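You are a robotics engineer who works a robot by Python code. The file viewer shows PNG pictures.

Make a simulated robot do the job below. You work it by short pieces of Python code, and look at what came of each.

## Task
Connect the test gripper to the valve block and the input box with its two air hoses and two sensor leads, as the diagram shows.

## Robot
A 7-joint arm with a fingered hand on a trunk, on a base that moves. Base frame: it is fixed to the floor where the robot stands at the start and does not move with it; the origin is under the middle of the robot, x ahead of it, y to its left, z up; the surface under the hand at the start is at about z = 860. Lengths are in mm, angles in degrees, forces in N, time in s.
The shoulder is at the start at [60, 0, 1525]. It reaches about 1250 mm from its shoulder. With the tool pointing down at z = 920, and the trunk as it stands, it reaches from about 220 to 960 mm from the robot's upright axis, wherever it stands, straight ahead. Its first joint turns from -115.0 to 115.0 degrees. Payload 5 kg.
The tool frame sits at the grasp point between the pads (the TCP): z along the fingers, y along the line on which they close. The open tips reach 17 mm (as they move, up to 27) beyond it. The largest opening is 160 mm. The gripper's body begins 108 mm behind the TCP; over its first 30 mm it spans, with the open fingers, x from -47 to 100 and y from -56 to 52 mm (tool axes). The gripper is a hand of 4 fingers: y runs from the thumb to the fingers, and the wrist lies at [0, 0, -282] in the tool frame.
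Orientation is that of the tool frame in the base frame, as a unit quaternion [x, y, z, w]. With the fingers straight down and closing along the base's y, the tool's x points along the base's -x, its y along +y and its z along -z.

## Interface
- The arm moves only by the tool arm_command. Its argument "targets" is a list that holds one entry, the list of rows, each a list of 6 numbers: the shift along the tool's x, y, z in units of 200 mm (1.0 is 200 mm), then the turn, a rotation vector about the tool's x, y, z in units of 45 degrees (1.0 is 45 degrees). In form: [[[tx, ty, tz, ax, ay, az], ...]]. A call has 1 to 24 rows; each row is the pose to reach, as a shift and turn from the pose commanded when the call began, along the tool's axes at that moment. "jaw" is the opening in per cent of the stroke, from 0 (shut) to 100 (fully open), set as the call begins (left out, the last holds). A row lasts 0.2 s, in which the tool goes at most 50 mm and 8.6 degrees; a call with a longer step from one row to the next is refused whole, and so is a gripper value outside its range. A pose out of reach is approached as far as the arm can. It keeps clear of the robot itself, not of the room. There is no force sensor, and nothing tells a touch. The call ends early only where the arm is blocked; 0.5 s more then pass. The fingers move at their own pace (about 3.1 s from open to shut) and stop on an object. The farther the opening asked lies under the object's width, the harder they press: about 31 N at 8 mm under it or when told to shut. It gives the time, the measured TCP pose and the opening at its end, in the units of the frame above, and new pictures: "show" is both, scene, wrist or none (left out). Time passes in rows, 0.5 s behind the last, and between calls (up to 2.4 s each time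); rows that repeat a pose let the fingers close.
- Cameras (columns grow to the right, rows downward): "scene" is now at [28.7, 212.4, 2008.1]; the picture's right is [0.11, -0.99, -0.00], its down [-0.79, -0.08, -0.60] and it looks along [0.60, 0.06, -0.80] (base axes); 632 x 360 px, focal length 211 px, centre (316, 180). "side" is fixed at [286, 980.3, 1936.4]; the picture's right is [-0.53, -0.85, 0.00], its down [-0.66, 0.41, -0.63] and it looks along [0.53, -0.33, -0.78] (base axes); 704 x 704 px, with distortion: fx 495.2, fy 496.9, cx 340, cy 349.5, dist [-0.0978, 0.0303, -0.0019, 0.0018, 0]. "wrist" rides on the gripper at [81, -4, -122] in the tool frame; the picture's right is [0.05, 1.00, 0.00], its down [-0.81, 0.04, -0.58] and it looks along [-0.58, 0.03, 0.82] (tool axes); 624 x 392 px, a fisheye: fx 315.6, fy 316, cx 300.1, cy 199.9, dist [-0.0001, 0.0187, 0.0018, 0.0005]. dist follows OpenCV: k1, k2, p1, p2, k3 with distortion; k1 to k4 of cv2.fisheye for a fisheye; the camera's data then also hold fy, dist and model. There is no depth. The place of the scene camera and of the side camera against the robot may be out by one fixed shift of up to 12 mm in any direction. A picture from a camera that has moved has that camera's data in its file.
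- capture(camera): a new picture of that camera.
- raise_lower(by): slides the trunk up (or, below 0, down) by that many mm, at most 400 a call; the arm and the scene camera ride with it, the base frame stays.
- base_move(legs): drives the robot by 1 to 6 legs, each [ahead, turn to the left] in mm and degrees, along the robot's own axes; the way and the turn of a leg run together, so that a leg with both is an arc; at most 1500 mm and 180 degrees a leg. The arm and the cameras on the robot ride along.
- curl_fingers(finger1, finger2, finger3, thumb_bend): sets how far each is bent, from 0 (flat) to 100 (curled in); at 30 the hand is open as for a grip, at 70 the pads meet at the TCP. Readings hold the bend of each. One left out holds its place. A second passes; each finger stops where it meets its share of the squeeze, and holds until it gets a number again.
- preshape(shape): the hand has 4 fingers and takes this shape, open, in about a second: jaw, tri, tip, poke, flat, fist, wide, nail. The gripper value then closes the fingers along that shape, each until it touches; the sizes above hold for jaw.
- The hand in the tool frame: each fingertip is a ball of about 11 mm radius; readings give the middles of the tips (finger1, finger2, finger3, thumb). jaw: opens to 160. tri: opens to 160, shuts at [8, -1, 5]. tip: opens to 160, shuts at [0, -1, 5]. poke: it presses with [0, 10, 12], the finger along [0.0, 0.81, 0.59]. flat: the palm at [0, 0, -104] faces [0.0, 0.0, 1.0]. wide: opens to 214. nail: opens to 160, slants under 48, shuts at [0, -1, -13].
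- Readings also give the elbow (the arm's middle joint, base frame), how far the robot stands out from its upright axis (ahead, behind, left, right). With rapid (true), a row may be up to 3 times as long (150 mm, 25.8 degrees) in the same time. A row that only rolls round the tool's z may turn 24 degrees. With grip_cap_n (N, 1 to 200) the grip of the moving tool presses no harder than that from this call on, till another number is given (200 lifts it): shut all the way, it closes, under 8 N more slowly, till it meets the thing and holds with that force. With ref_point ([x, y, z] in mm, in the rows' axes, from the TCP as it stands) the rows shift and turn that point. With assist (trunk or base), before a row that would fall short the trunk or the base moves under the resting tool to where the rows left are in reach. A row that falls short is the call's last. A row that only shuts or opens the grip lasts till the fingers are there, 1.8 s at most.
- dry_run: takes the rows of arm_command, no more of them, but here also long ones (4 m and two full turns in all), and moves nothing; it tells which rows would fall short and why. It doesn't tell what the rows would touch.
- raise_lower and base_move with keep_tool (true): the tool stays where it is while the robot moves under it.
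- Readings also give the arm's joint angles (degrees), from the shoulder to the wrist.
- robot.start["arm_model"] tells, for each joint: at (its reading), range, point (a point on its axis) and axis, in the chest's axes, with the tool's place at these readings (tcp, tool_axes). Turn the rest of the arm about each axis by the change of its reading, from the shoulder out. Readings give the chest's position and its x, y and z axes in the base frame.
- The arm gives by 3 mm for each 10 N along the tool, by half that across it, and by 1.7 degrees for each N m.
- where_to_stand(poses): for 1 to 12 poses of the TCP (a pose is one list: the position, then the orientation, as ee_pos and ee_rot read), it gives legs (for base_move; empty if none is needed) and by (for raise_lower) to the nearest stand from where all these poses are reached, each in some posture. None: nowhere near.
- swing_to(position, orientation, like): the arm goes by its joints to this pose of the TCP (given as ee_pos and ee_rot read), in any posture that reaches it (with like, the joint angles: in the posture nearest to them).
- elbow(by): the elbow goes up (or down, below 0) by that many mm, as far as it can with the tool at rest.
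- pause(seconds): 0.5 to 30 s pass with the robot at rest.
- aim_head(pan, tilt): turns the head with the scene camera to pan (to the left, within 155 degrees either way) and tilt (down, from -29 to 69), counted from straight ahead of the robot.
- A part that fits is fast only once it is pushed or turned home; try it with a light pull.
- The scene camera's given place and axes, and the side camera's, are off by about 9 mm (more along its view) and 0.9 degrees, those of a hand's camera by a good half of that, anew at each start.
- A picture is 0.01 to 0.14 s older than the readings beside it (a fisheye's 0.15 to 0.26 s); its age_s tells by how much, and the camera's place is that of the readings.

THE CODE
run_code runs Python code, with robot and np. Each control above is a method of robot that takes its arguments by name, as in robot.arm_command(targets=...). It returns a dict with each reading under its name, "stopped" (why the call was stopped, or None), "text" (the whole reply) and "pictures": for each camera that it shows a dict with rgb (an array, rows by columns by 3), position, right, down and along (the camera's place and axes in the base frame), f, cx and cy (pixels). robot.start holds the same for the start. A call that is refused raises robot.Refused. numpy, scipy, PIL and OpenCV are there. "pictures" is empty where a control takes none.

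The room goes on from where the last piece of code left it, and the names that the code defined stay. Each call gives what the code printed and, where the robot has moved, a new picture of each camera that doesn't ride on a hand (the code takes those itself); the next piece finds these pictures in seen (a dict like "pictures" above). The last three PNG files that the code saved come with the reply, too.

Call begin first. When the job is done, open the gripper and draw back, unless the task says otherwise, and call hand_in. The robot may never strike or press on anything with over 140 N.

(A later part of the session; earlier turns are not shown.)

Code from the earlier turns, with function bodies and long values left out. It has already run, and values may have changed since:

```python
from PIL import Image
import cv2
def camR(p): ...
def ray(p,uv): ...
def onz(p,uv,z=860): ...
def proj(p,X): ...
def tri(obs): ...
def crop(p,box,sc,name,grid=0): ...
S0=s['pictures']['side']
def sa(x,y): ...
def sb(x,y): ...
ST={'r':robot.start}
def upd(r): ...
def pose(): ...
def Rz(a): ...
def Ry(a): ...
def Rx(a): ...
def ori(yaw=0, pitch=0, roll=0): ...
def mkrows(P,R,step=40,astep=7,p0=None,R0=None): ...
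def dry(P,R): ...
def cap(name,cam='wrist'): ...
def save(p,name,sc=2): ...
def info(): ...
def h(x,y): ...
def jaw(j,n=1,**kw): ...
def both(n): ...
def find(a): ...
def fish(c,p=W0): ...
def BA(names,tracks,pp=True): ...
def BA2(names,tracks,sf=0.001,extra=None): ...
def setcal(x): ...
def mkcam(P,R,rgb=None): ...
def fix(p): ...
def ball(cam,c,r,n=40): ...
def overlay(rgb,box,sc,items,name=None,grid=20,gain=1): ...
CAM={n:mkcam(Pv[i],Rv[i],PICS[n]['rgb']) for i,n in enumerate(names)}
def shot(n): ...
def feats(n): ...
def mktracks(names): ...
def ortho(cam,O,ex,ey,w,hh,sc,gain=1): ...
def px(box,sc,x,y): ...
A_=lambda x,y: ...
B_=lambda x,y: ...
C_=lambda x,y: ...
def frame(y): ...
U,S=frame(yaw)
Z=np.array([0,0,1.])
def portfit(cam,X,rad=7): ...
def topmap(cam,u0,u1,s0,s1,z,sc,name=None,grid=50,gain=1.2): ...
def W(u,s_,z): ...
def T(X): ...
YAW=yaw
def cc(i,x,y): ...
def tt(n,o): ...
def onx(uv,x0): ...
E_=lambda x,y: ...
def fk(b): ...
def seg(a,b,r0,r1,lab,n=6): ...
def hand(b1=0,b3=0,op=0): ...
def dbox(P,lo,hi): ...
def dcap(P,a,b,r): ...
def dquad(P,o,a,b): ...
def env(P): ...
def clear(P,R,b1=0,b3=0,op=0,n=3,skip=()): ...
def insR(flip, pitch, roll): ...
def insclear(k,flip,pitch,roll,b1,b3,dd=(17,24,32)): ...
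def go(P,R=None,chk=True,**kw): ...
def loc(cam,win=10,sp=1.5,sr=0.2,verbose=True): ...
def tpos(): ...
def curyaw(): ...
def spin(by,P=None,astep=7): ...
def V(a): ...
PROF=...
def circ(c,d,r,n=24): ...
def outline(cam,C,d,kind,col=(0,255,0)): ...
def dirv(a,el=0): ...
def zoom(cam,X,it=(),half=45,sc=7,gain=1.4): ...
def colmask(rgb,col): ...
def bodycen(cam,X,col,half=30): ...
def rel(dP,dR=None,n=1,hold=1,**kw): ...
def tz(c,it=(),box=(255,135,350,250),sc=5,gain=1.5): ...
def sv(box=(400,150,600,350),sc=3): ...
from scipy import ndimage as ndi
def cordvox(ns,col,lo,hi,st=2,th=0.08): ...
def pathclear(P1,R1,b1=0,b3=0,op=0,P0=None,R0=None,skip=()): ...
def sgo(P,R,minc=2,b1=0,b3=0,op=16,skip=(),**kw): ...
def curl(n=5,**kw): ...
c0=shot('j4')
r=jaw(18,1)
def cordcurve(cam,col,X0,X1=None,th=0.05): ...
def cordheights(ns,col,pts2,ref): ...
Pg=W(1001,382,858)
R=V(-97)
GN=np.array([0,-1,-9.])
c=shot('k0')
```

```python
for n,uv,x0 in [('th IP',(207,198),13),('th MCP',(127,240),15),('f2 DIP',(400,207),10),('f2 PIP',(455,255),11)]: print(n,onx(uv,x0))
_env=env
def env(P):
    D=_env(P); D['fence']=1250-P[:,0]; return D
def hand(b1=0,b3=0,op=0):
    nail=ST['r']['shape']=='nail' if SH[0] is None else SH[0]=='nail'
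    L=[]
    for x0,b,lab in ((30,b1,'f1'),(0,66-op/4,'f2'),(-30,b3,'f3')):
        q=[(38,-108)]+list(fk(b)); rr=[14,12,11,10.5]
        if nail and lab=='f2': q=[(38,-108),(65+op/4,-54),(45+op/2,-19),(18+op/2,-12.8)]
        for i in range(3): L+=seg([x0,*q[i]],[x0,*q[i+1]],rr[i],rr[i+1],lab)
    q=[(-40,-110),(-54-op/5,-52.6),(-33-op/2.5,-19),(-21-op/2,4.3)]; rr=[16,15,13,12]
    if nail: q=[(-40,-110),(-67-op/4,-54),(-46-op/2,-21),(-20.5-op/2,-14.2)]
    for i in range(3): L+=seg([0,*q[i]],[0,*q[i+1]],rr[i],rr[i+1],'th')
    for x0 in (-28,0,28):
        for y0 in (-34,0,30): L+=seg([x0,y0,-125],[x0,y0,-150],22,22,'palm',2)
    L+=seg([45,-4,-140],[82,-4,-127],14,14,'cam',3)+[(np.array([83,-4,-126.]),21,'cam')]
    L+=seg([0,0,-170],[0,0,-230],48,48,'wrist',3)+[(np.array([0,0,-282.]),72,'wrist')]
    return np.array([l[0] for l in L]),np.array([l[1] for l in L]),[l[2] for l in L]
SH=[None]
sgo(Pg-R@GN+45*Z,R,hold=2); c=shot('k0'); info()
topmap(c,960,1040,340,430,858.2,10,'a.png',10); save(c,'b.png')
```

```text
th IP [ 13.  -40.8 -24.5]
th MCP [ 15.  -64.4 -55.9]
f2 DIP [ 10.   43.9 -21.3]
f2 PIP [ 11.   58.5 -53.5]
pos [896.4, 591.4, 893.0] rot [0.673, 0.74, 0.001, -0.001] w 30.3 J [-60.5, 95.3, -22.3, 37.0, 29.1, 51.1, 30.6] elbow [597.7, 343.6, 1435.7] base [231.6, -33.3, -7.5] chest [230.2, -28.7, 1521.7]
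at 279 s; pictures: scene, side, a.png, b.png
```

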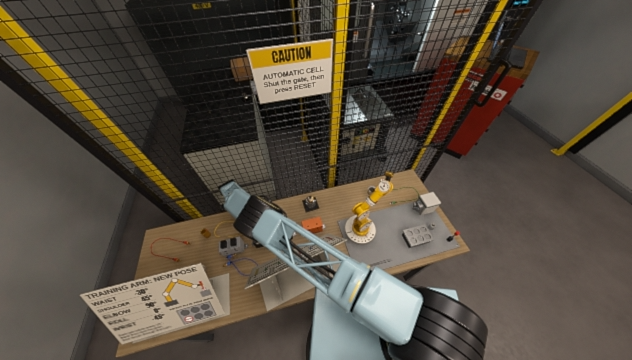

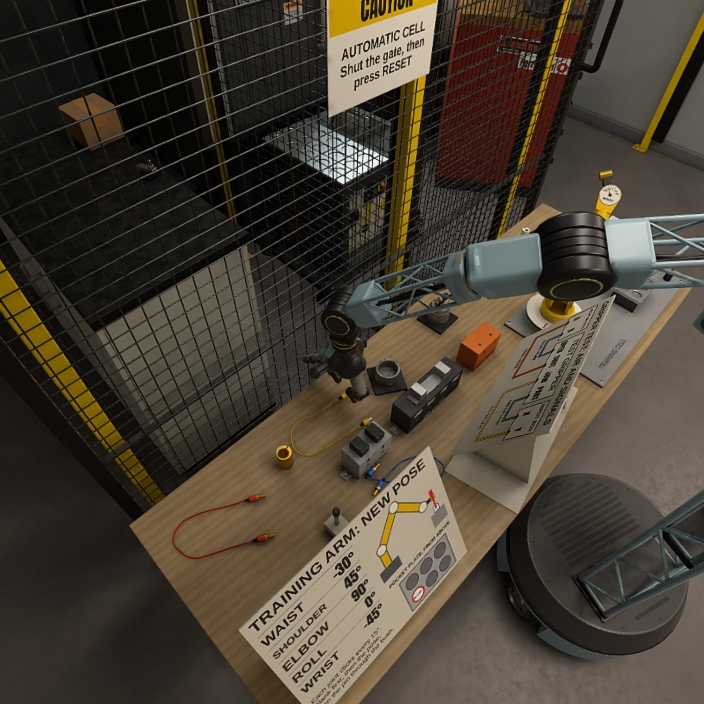

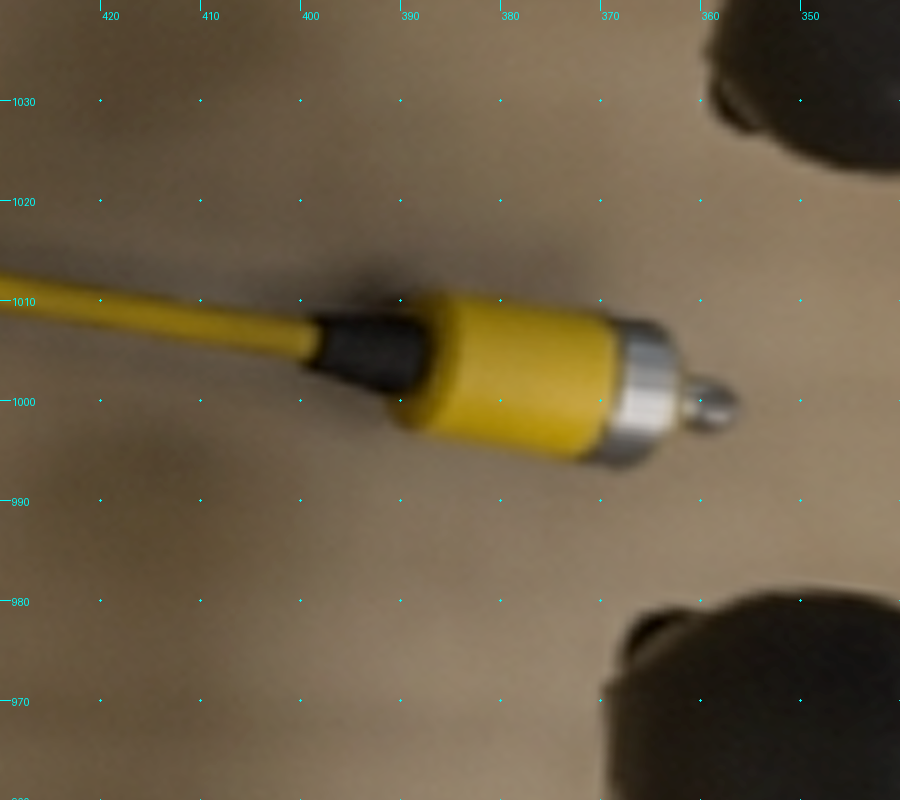

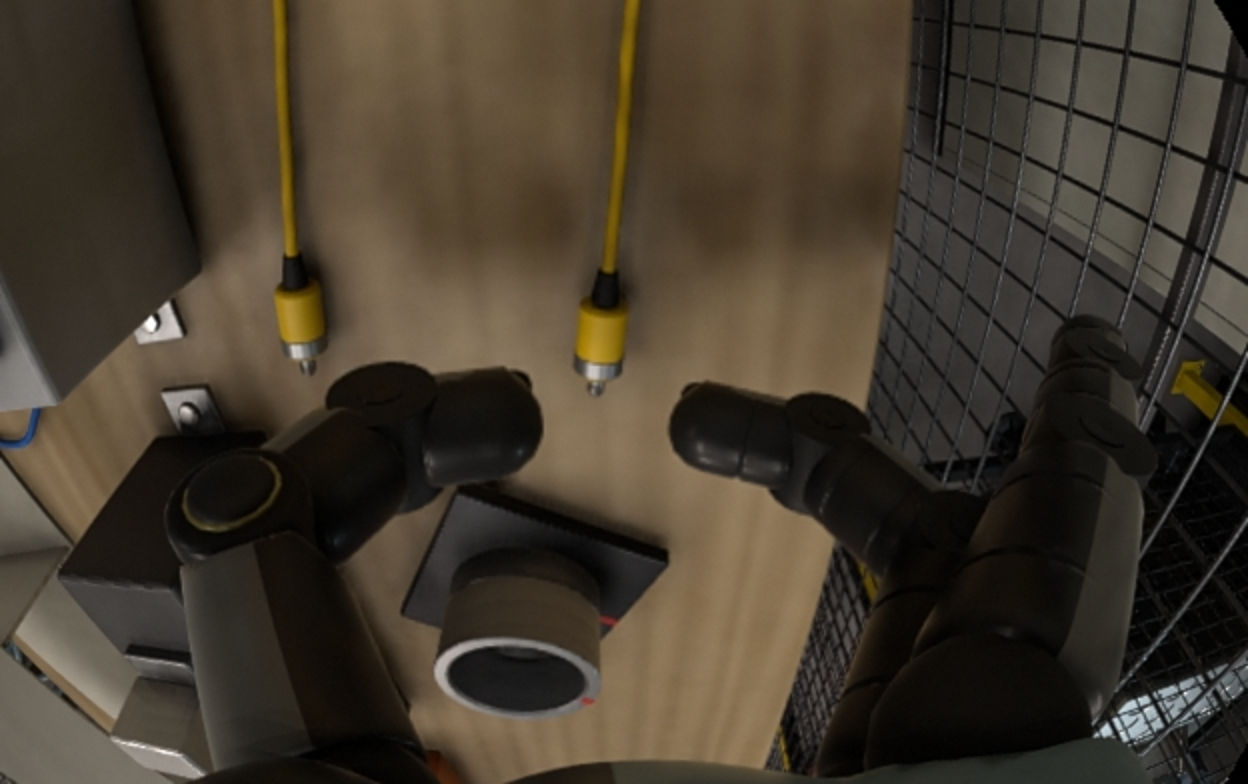

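```python
PROF['sens']=[(-9.5,0,2.6,'nose'),(0,5.5,7.6,'collar'),(5.5,23,7.3,'body'),(23,32,4.2,'boot')]
Pg=W(1003,381,857.5); R=V(-97.5)
go(Pg-R@GN+6*Z,R,step=10,hold=2); c=shot('k1'); print(T(c['P']),np.round(bodycen(c,Pg,'yellow'),2).tolist())
for i in range(7):
    rel(-1*Z); c=shot('k1'); print(T(c['P']),np.round(bodycen(c,Pg,'yellow'),2).tolist(),ST['r']['fingertips'])
Image.fromarray(tz(c,box=(230,130,380,260),sc=7,gain=1.8)).save('a.png')
```

```text
[1002.6  379.6  856.1] [298.47, 201.04]
[1002.9  380.7  853.6] [297.79, 201.86] [[30.4, 125.4, -14.9], [-0.7, 25.3, -12.3], [-30.4, 124.2, -15.0], [-0.4, -28.8, -13.9]]
[1003.2  380.6  854. ] [297.32, 203.52] [[30.4, 125.4, -14.9], [-0.7, 25.3, -12.3], [-30.4, 124.2, -15.0], [-0.4, -28.8, -13.9]]
[1003.2  380.6  854.1] [297.03, 203.68] [[30.4, 125.4, -14.9], [-0.7, 25.3, -12.3], [-30.4, 124.2, -15.0], [-0.4, -28.8, -13.9]]
[1003.2  380.6  854.1] [297.05, 203.68] [[30.4, 125.4, -14.9], [-0.7, 25.3, -12.3], [-30.4, 124.2, -15.0], [-0.4, -28.8, -13.9]]
[1003.2  380.6  854.1] [297.03, 203.74] [[30.4, 125.4, -14.9], [-0.7, 25.3, -12.3], [-30.4, 124.2, -15.0], [-0.4, -28.8, -13.9]]
[1003.2  380.6  854.1] [297.0, 203.69] [[30.4, 125.4, -14.9], [-0.7, 25.3, -12.3], [-30.4, 124.2, -15.0], [-0.4, -28.8, -13.9]]
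[1003.2  380.6  854.1] [296.98, 203.82] [[30.4, 125.4, -14.9], [-0.7, 25.3, -12.3], [-30.4, 124.2, -15.0], [-0.4, -28.8, -13.9]]
at 286 s; pictures: scene, side, a.png
```

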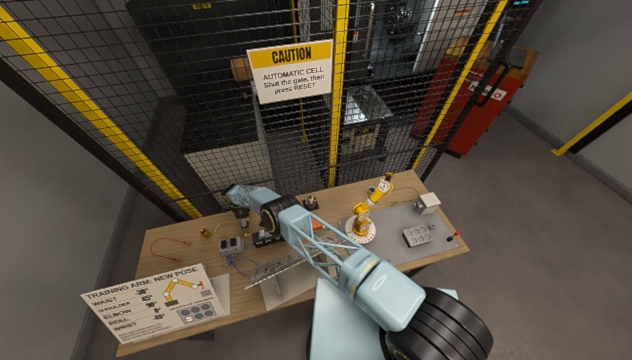

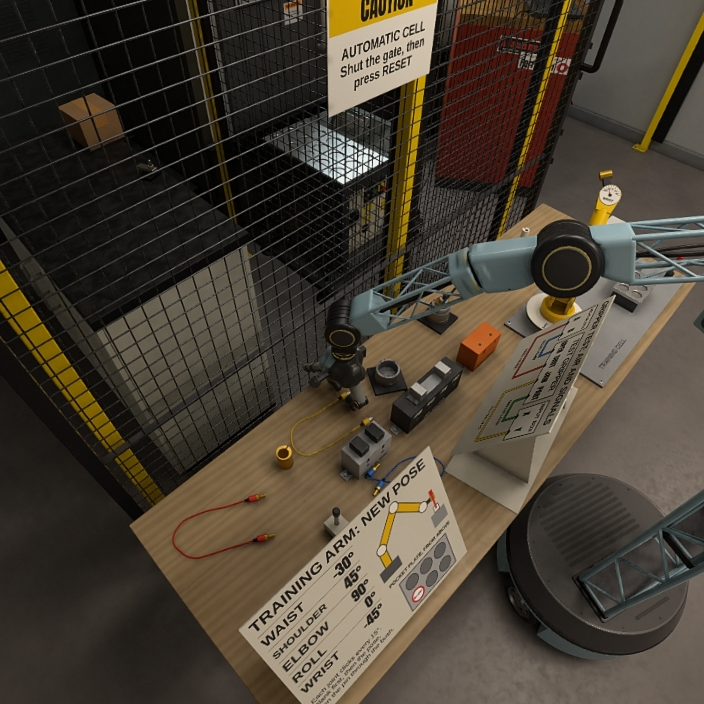

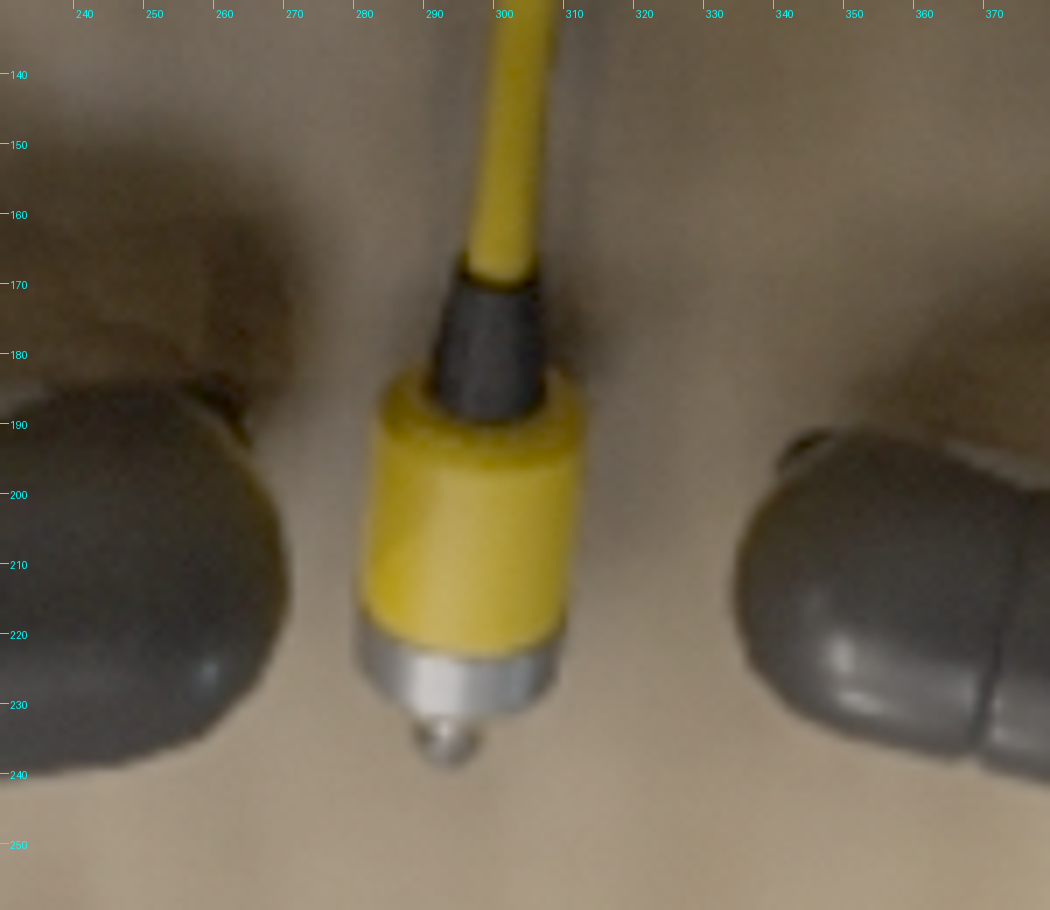

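```python
rel(3.5*Z+R@[0,-1.5,0]); ims=[]
def look(n='t',box=(255,150,350,260),sc=3.6,gain=1.6):
    c=shot(n); r=ST['r']; print(n,r['time'],T(c['P']),r['width'],r['fingertips'][1],r['fingertips'][3],r['bend']); ims.append(tz(c,box=box,sc=sc,gain=gain)); return c
def sheet(name='a.png',n=4):
    L=list(ims)
    while len(L)%n: L.append(np.zeros_like(L[0]))
    Image.fromarray(np.vstack([np.hstack(L[i:i+n]) for i in range(0,len(L),n)])).save(name)
look()
jaw(0,1,grip_cap_n=5); jaw(0,3); look()
rel(15*Z,n=2); look()
upd(robot.pause(seconds=10)); look()
jaw(0,3,grip_cap_n=15); look()
upd(robot.pause(seconds=10)); look()
jaw(0,3,grip_cap_n=30); look()
upd(robot.pause(seconds=10)); look()
sheet()
```

```text
t 286.7 [1001.6  380.   856.7] 30.3 [-0.7, 25.3, -12.3] [-0.4, -28.8, -13.9] [1.0, 68.0, 2.0, 53.0]
t 289.6 [1003.   379.9  858.5] 5.4 [0.1, 9.8, -13.3] [0.3, -18.3, -15.3] [22.0, 75.0, 20.0, 58.0]
t 290.7 [1002.2  380.6  873. ] 0.0 [0.0, 8.4, -11.0] [0.2, -12.3, -12.8] [2.0, 75.0, 2.0, 84.0]
t 300.7 [1002.   380.7  872.9] 0.0 [0.2, 7.1, -11.6] [-0.2, -12.3, -14.8] [23.0, 75.0, 23.0, 85.0]
t 301.5 [1002.   380.7  872.9] 0.0 [0.6, 5.8, -12.2] [-0.4, -10.8, -15.2] [26.0, 76.0, 26.0, 86.0]
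t 311.5 [1002.   380.7  872.9] 0.0 [0.6, 5.8, -12.2] [-0.4, -10.8, -15.2] [27.0, 76.0, 28.0, 86.0]
t 312.5 [1002.   380.7  872.9] 0.0 [0.7, 5.7, -12.5] [-0.4, -10.8, -15.2] [26.0, 76.0, 27.0, 86.0]
t 322.5 [1002.   380.7  872.9] 0.0 [0.7, 5.7, -12.5] [-0.4, -10.8, -15.2] [27.0, 76.0, 27.0, 86.0]
at 323 s; pictures: scene, side, a.png
```

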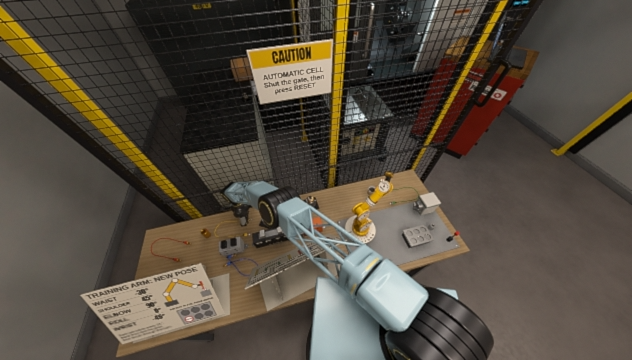

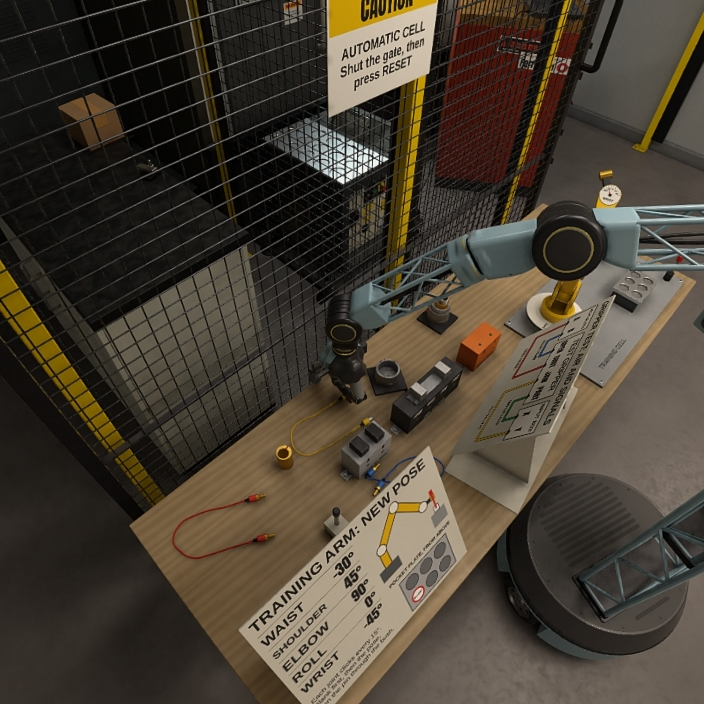

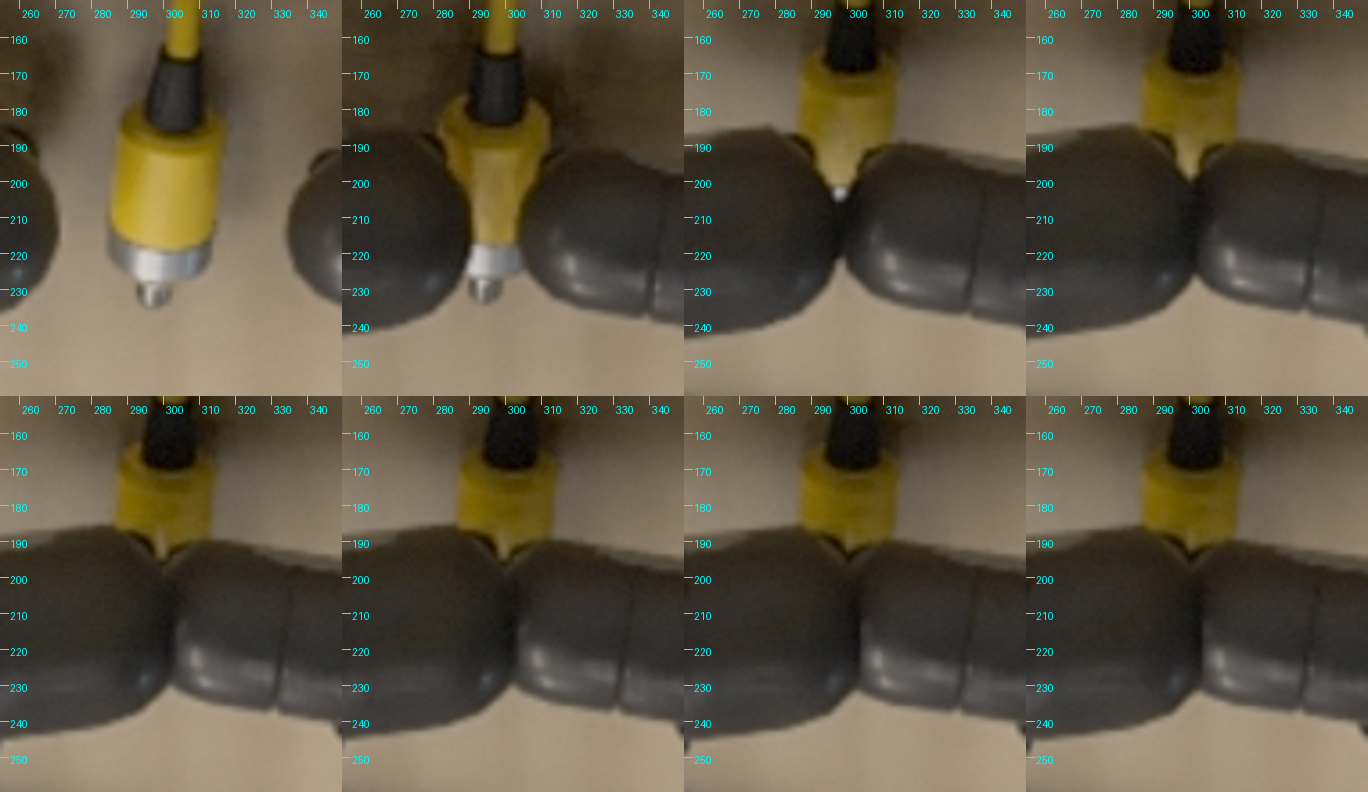

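```python
jaw(18,2); rel(40*Z,n=2)
print(dry(Pg-R@GN-3*Z,R))
r=upd(robot.raise_lower(by=-120,keep_tool=True)); info()
def upd(r):
    ST['r']=r
    if r.get('stopped'): print('STOPPED:',r['stopped'])
    t=r['text']; ex=[l for l in t.split('\n') if l.split(':')[0] not in r]
    if ex: print('TEXT:',ex)
    return r
jaw(17,2)
go(Pg-R@GN+6*Z,R,step=10,hold=2); c=shot('k1'); print(T(c['P']),np.round(bodycen(c,Pg,'yellow'),2).tolist())
for i in range(7):
    rel(-1*Z); c=shot('k1'); print(T(c['P']),np.round(bodycen(c,Pg,'yellow'),2).tolist(),ST['r']['fingertips'])
Image.fromarray(tz(c,box=(230,130,380,260),sc=7,gain=1.8)).save('a.png')
```

```text
would fall short: row 1 (row 1: the arm would meet the robot's body; short by 10.0 mm and 0.0 degrees; the last pose is in reach with the trunk moved by -50.0 mm; with assist the robot looks for a place from which the rows are in reach)
fingertips at the last pose, as now bent (base frame): [[1019.0, 630.0, 860.0], [922.0, 592.0, 857.0], [1024.0, 570.0, 860.0], [869.0, 587.0, 859.0]]
pos [894.2, 590.6, 913.0] rot [0.673, 0.74, 0.001, 0.0] w 28.2 J [-44.9, 79.1, 19.3, 53.7, -24.8, 50.4, 52.3] elbow [674.0, 277.7, 1456.3] base [231.6, -33.3, -7.5] chest [231.0, -29.9, 1403.5]
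[1003.9  380.8  854.1] [296.03, 203.69]
[1004.5  380.3  851.9] [294.67, 205.21] [[30.2, 125.7, -14.8], [-0.5, 25.2, -12.0], [-29.4, 124.2, -14.3], [0.0, -27.4, -14.1]]
[1004.9  379.4  851.8] [294.76, 206.07] [[30.2, 125.7, -14.8], [-0.5, 25.2, -12.0], [-29.4, 124.2, -14.3], [0.0, -27.4, -14.1]]
[1003.9  380.2  850.1] [293.98, 205.81] [[30.2, 125.7, -14.8], [-0.5, 25.2, -12.0], [-29.4, 124.2, -14.3], [0.0, -27.4, -14.1]]
[1004.   380.4  849.9] [294.31, 207.4] [[30.2, 125.7, -14.8], [-0.5, 25.2, -12.0], [-29.4, 124.2, -14.3], [0.0, -27.4, -14.1]]
[1004.8  380.   848.8] [293.82, 209.03] [[30.2, 125.7, -14.8], [-0.5, 25.2, -12.0], [-29.4, 124.2, -14.3], [0.0, -27.4, -14.1]]
[1004.4  378.7  848.1] [293.92, 210.55] [[30.2, 125.7, -14.8], [-0.5, 25.2, -12.0], [-29.4, 124.2, -14.3], [0.0, -27.4, -14.1]]
[1004.2  380.   848.1] [295.23, 211.53] [[30.2, 125.7, -14.8], [0.6, 23.5, -11.6], [-29.4, 124.2, -14.3], [0.0, -27.4, -14.1]]
at 333 s; pictures: scene, side, a.png
```

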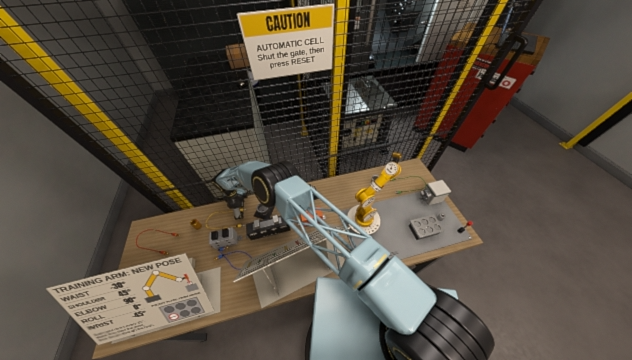

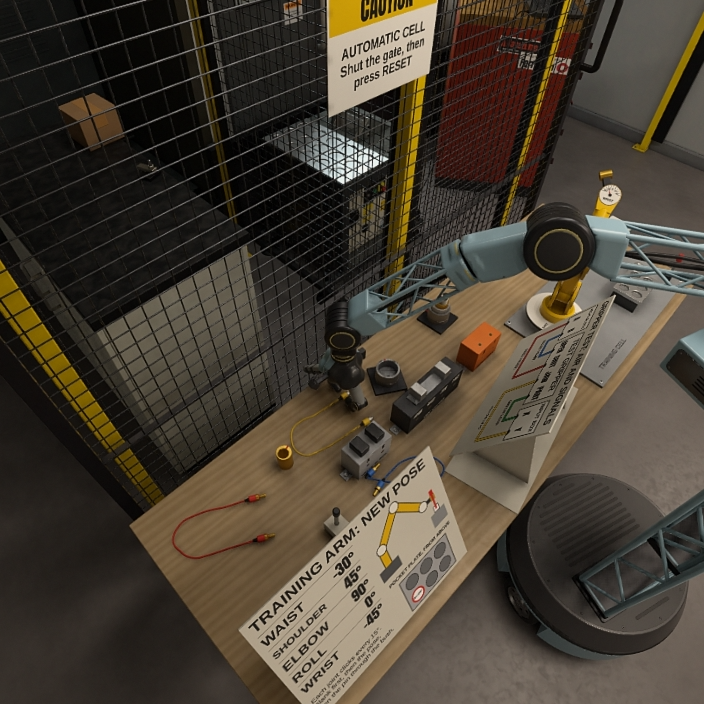

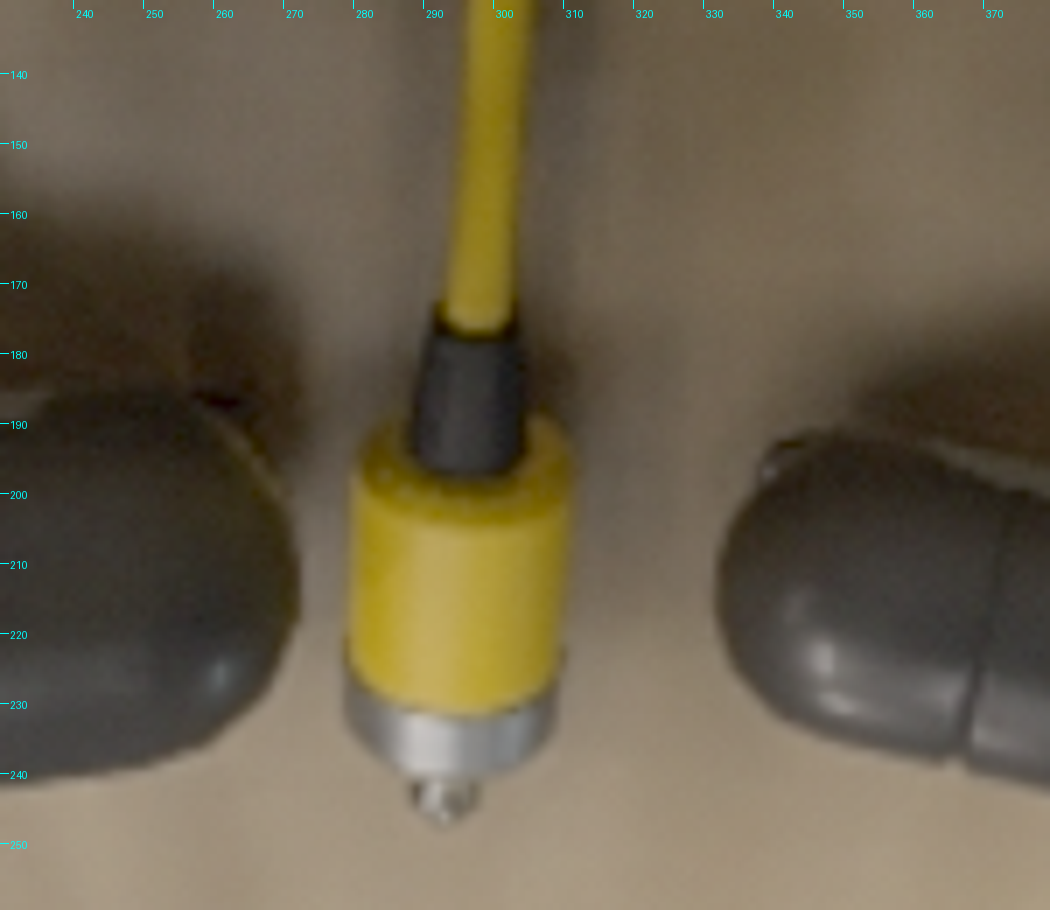

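```python
rel(2*Z+R@[0,-2.5,0]); rel(-2.7*Z); ims=[]
look()
jaw(0,1,grip_cap_n=5); jaw(0,3); look()
rel(15*Z,n=2); look()
if ST['r']['width']>3:
    upd(robot.pause(seconds=10)); look()
    jaw(0,3,grip_cap_n=15); look()
    upd(robot.pause(seconds=10)); look()
    jaw(0,3,grip_cap_n=30); look()
    upd(robot.pause(seconds=10)); look()
sheet()
```

```text
t 334.8 [1002.4  380.4  849.6] 27.2 [0.2, 24.0, -12.4] [0.1, -26.2, -14.3] [1.0, 69.0, 1.0, 54.0]
t 336.6 [1002.1  380.3  848.9] 10.9 [-0.4, 14.1, -12.4] [-0.8, -18.7, -13.4] [12.0, 73.0, 12.0, 57.0]
t 337.7 [1000.4  380.6  861.5] 10.2 [-0.4, 14.1, -12.4] [-0.8, -18.7, -13.4] [16.0, 73.0, 21.0, 57.0]
t 347.7 [1000.7  380.6  861.5] 10.2 [-0.4, 14.1, -12.4] [-0.8, -18.7, -13.4] [22.0, 73.0, 22.0, 57.0]
t 348.6 [1001.5  379.4  862.4] 8.8 [-0.1, 13.3, -13.2] [0.1, -18.2, -13.7] [26.0, 74.0, 24.0, 58.0]
t 358.6 [1001.4  379.4  862.4] 8.0 [-0.4, 12.6, -11.6] [0.1, -18.2, -13.7] [26.0, 74.0, 25.0, 58.0]
t 359.4 [1001.7  380.1  862.1] 6.5 [-0.4, 12.6, -11.6] [0.9, -17.1, -13.9] [26.0, 74.0, 25.0, 58.0]
t 369.5 [1001.8  380.1  862.1] 6.5 [-0.4, 12.6, -11.6] [0.9, -17.1, -13.9] [26.0, 74.0, 26.0, 58.0]
at 370 s; pictures: scene, side, a.png
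```

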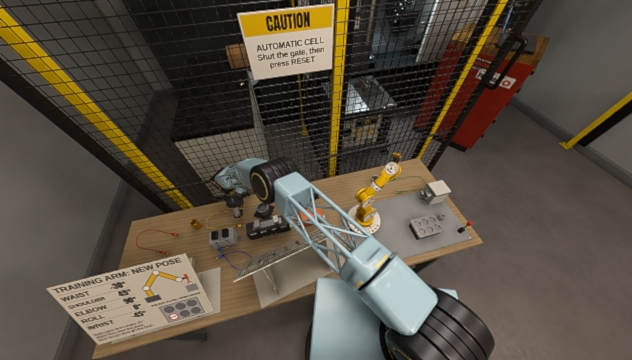

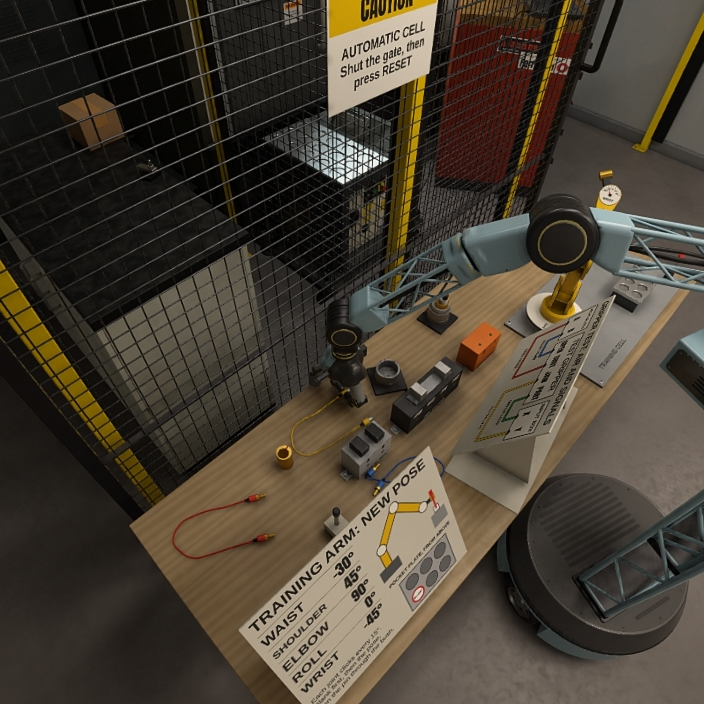

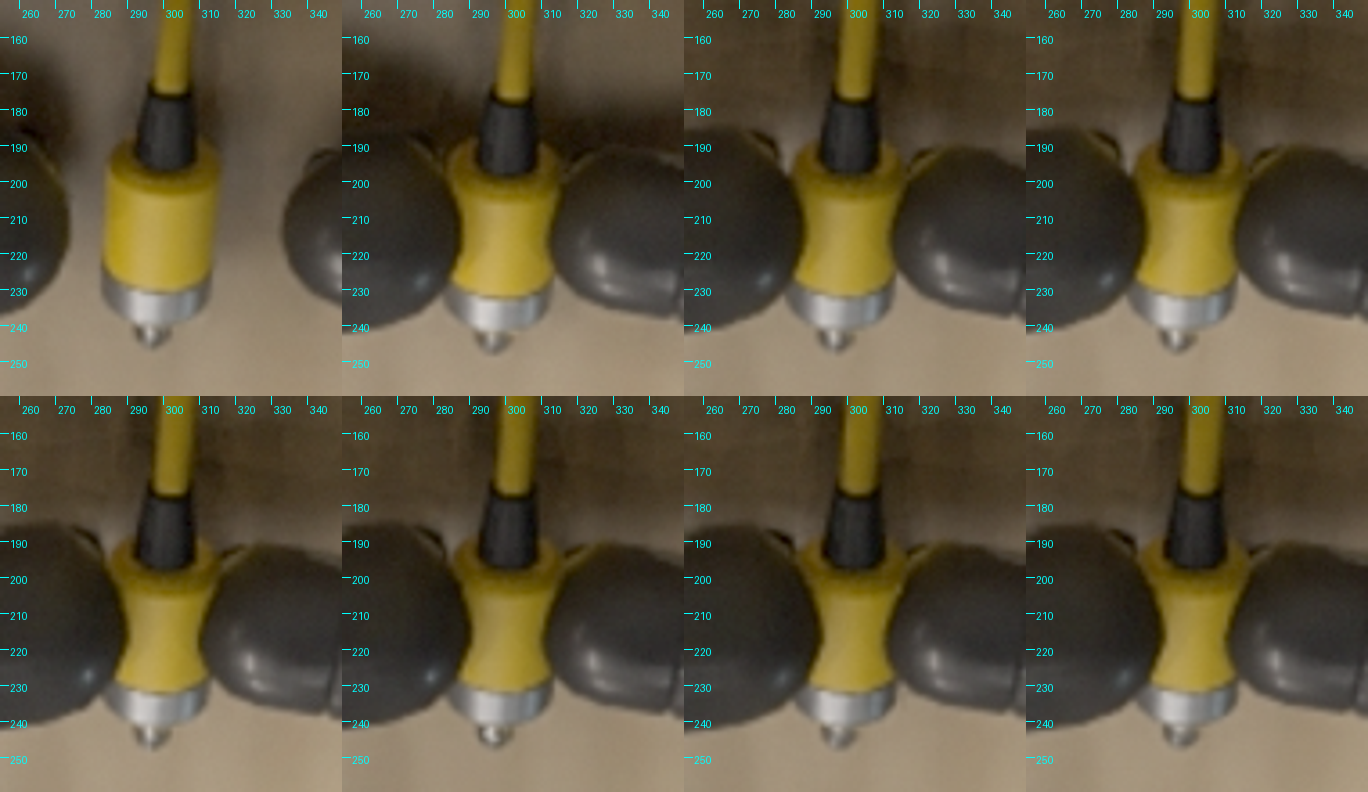

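```python
ims=[]
rel(15*Z,n=2); look()
r=upd(robot.curl_fingers(finger1=0,finger3=0)); look()
upd(robot.pause(seconds=5)); look(); print(ST['r']['fingertips'],ST['r']['shape'])
rel(-28*Z,n=4); look()
r=upd(robot.curl_fingers(finger2=62,thumb_bend=55)); look()
rel(50*Z,n=3); look()
sheet(n=3)
```

```text
t 370.6 [1001.4  380.7  876.3] 6.5 [-0.4, 12.6, -11.6] [0.9, -17.1, -13.9] [26.0, 74.0, 27.0, 58.0]
t 371.7 [1001.5  380.7  876.3] 128.8 [-0.4, 12.6, -11.6] [0.9, -17.1, -13.9] [2.0, 74.0, 3.0, 58.0]
t 376.7 [1001.5  380.7  876.2] 126.8 [-0.4, 12.6, -11.6] [0.9, -17.1, -13.9] [3.0, 74.0, 2.0, 58.0]
[[29.8, 120.1, -12.2], [-0.4, 12.6, -11.6], [-29.8, 125.0, -15.7], [0.9, -17.1, -13.9]] fingers
t 378.0 [1001.2  380.6  848.3] 126.8 [-0.4, 12.6, -11.6] [0.9, -17.1, -13.9] [3.0, 74.0, 2.0, 58.0]
t 379.2 [1006.8  381.   857.3] 145.4 [-0.5, 19.7, -4.3] [0.2, -32.1, -8.0] [0.0, 69.0, 0.0, 54.0]
t 380.4 [1002.3  381.2  897.7] 143.3 [-0.1, 27.4, 5.5] [0.3, -28.8, -8.3] [1.0, 62.0, 0.0, 52.0]
at 380 s; pictures: scene, side, a.png
```

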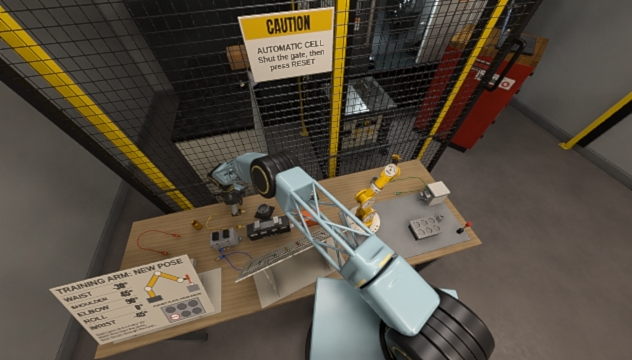

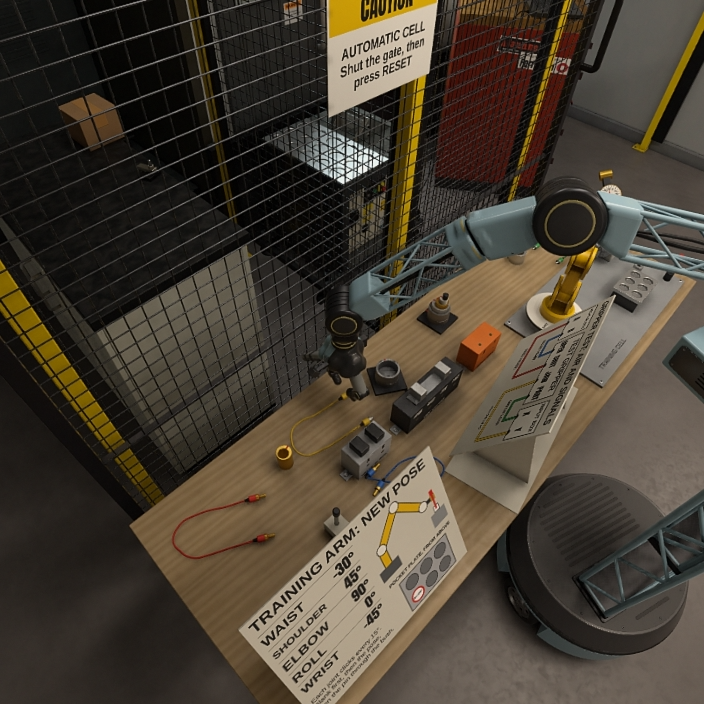

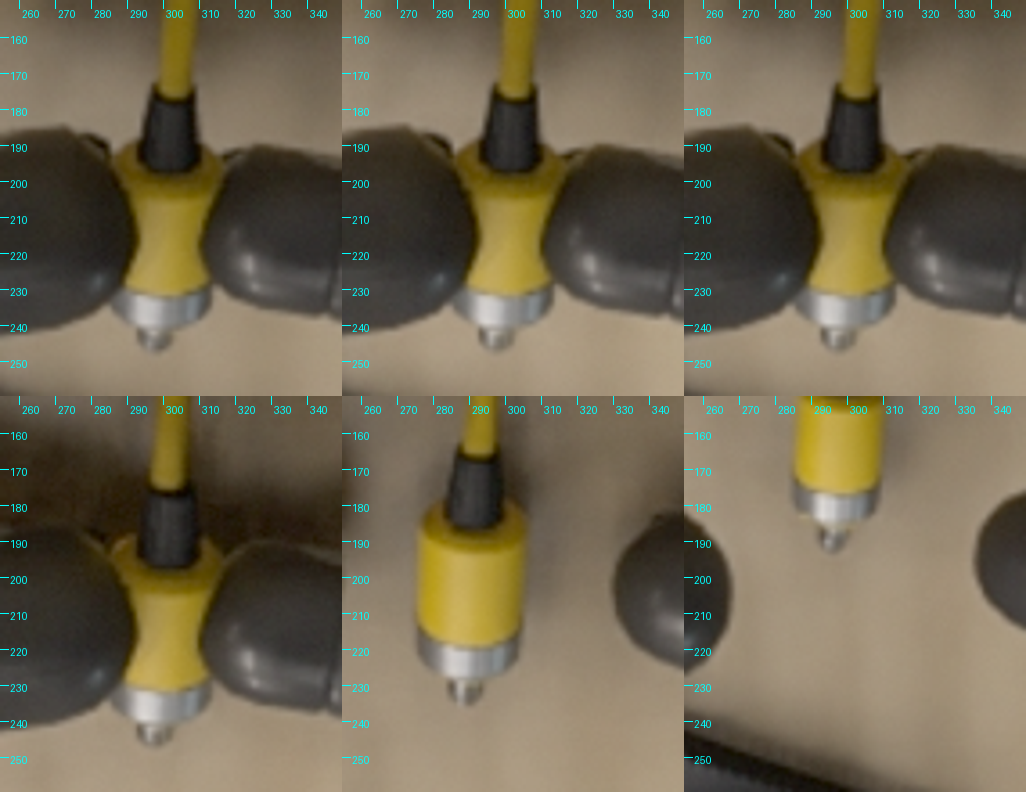

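```python
go(W(980,385,1020),R); r=jaw(10,3); print(r['shape'],r['fingertips'])
r=upd(robot.preshape(shape='nail')); r=jaw(10,1); r=jaw(10,3); print(r['shape'],r['width'],r['fingertips'])
sgo(W(880,420,1050),R); spin(97.5+24,W(790,430,1030))
Pc=W(721.3,451.3,852.5); R=V(24); GK=np.array([0,-1,-5.])
print(clear(Pc-R@GK,R,n=5))
sgo(Pc-R@GK+50*Z,R,op=0,hold=2); c=shot('l0'); info(); save(c,'a.png'); topmap(c,660,830,400,550,852.5,6,'b.png',10)
```

```text
nail [[29.5, 124.6, -14.4], [0.0, 18.3, -11.9], [-30.1, 121.9, -12.8], [-0.2, -21.3, -14.3]]
nail 15.4 [[29.7, 124.6, -16.5], [0.0, 18.3, -12.1], [-29.7, 124.7, -15.4], [-0.4, -19.4, -14.1]]
[(-9.0, 'rib2', 'f3'), (-8.1, 'sign2', 'wrist'), (3.0, 'table', 'f1'), (38.8, 'sign', 'cam'), (41.1, 'sol', 'palm')]
Traceback (most recent call last):
  File "code51", line 7, in <module>
    sgo(Pc-R@GK+50*Z,R,op=0,hold=2); c=shot('l0'); info(); save(c,'a.png'); topmap(c,660,830,400,550,852.5,6,'b.png',10)
    ~~~^^^^^^^^^^^^^^^^^^^^^^^^^^^^
  File "code32", line 8, in sgo
    if c[0]<minc: raise RuntimeError('clearance %s'%(c,))
                  ^^^^^^^^^^^^^^^^^^^^^^^^^^^^^^^^^^^^^^^
RuntimeError: clearance (-9.0, 'rib2', 'f3', np.float64(1.0))
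at 394 s; pictures: scene, side
```

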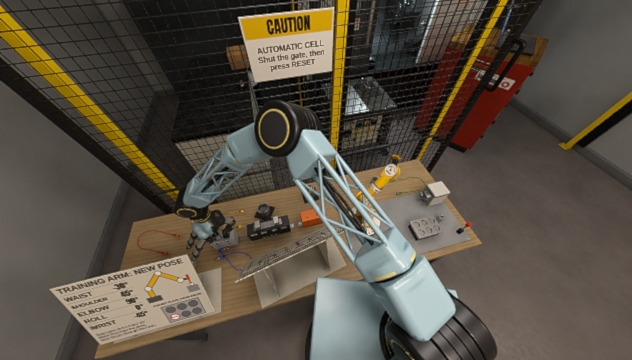

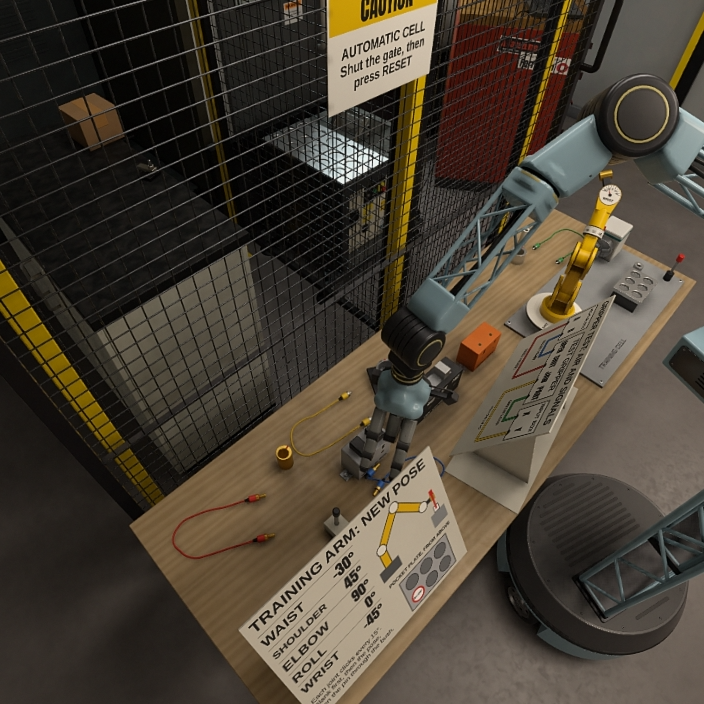

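```python
tt('sign2 top R',[(CAM['g11'],h(857,835-784)),(CAM['h8'],h(1050,5)),(S0,(428,447))])
_hand=hand
def hand(b1=0,b3=0,op=0):
    H,r,lab=_hand(b1,b3,op); r[-1]=63; return H,r,lab
Pc=W(687.6,422.8,852.5); R=V(-118)
print(clear(Pc-R@GK,R,n=5))
sgo(W(800,410,1050),V(0)); spin(-118,W(780,415,1030))
sgo(Pc-R@GK+100*Z+20*U,R,op=0); sgo(Pc-R@GK+40*Z,R,op=0,hold=2); c=shot('l0'); info(); save(c,'a.png'); topmap(c,640,760,360,480,852.5,8,'b.png',10)
```

```text
sign2 top R [ 675.6  502.1 1161.4] 2.6
[(3.0, 'table', 'f1'), (8.1, 'valve', 'f1'), (13.7, 'sign2', 'wrist'), (14.4, 'grip', 'f3'), (20.5, 'sign', 'palm')]
pos [580.9, 562.9, 888.0] rot [0.794, 0.608, -0.002, -0.002] w 15.3 J [-65.6, 65.0, 7.8, 95.4, -18.9, 21.0, 94.3] elbow [534.5, 365.6, 1585.6] base [231.6, -33.3, -7.5] chest [229.8, -29.2, 1413.4]
at 402 s; pictures: scene, side, a.png, b.png
```

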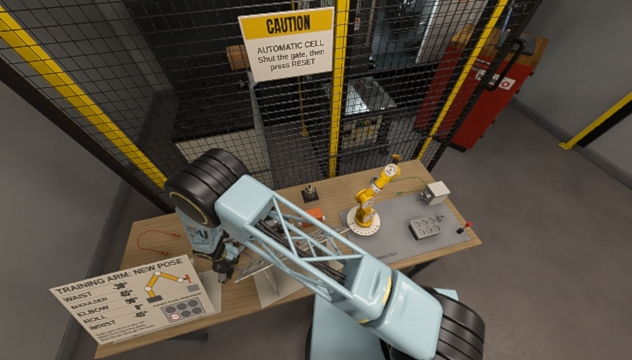

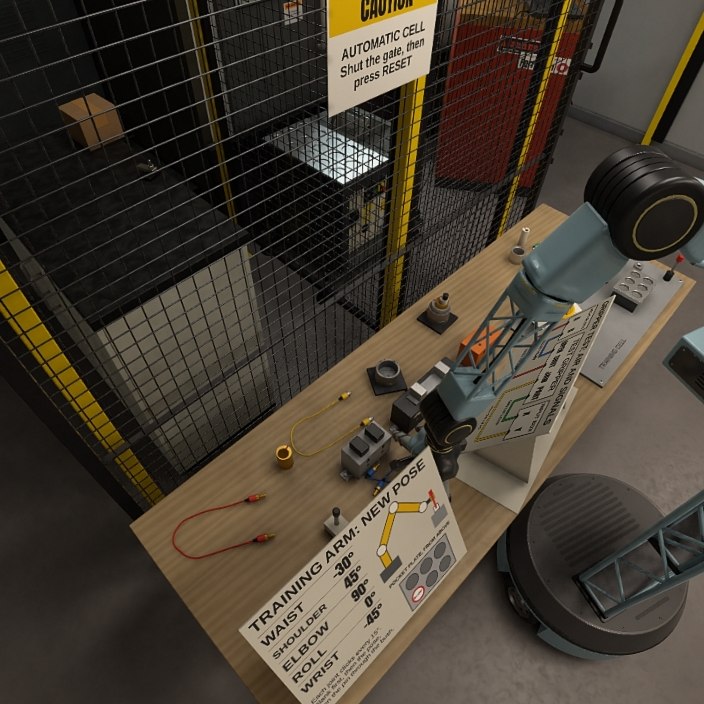

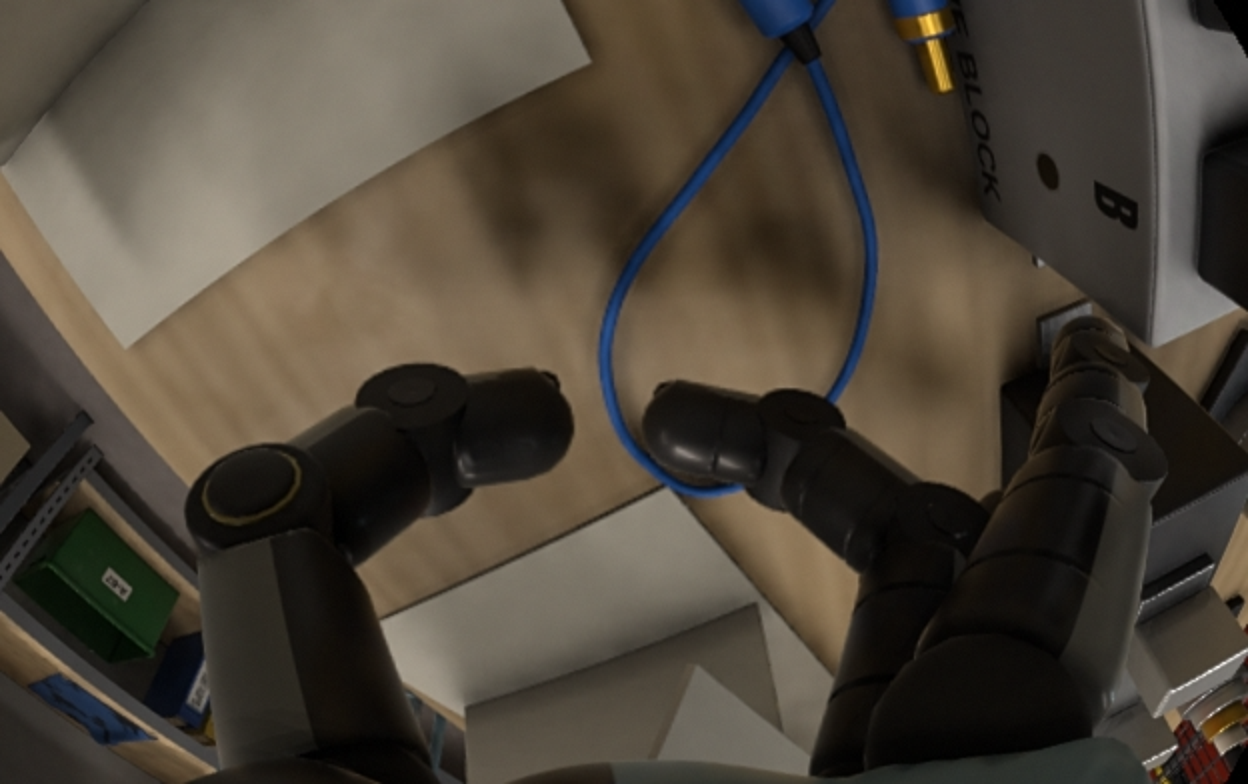

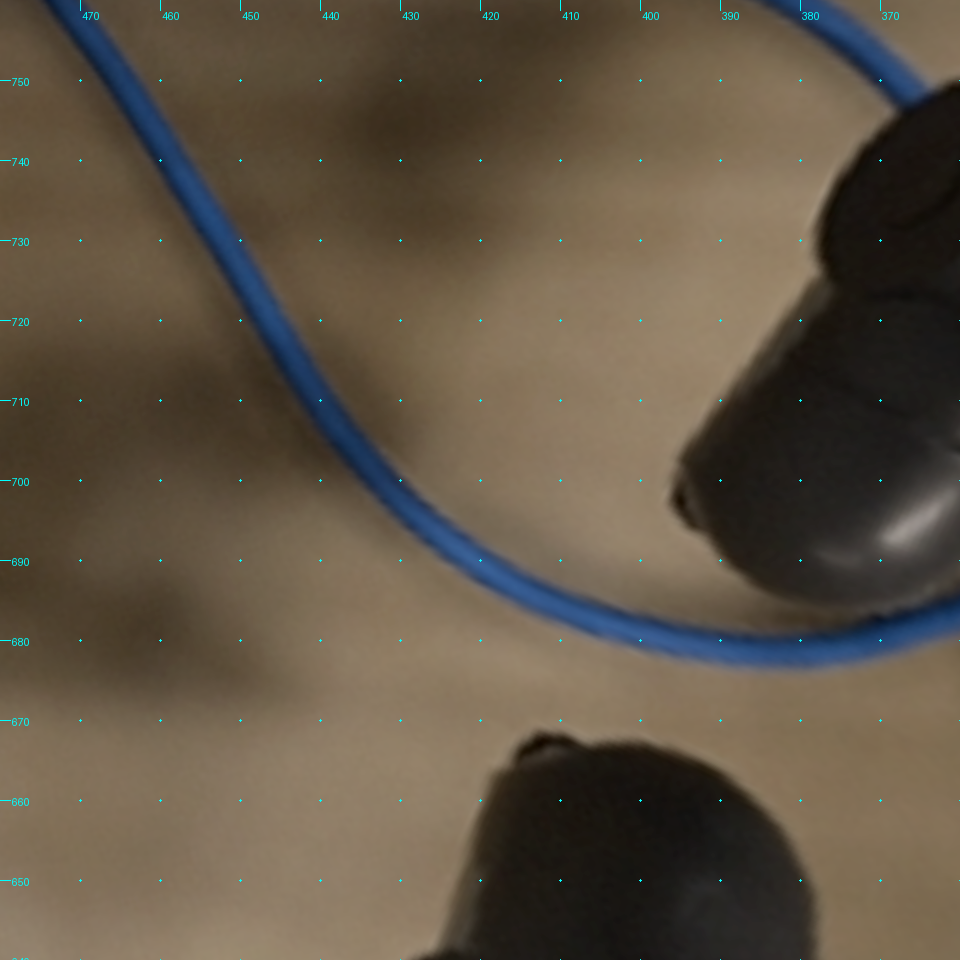

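```python
Pc=W(689.3,420.5,852.5); R=V(-121); ims=[]
go(Pc-R@GK+4*Z,R,step=10,hold=1); look(); rel(-2*Z); look(); rel(-2*Z); look()
jaw(0,1,grip_cap_n=10); jaw(0,2); look()
rel(12*Z,n=3); look(); sheet(n=3)
```

```text
t 403.4 [688.8 420.7 850.6] 15.3 [0.0, 18.3, -12.1] [-0.4, -19.4, -14.1] [1.0, 71.0, 1.0, 57.0]
t 403.8 [690.  420.3 849.7] 15.3 [0.0, 18.3, -12.1] [-0.4, -19.4, -14.1] [1.0, 71.0, 1.0, 57.0]
t 404.5 [689.1 421.4 848.3] 15.6 [0.0, 18.3, -12.1] [-0.4, -19.4, -14.1] [1.0, 71.0, 1.0, 57.0]
t 406.1 [689.8 421.5 848. ] 0.0 [-0.4, 8.1, -11.4] [-0.2, -11.9, -14.3] [3.0, 75.0, 3.0, 85.0]
t 408.1 [690.1 421.  861.2] 0.0 [-0.2, 7.8, -11.6] [0.0, -12.6, -12.8] [24.0, 75.0, 22.0, 85.0]
at 408 s; pictures: scene, side, a.png
```

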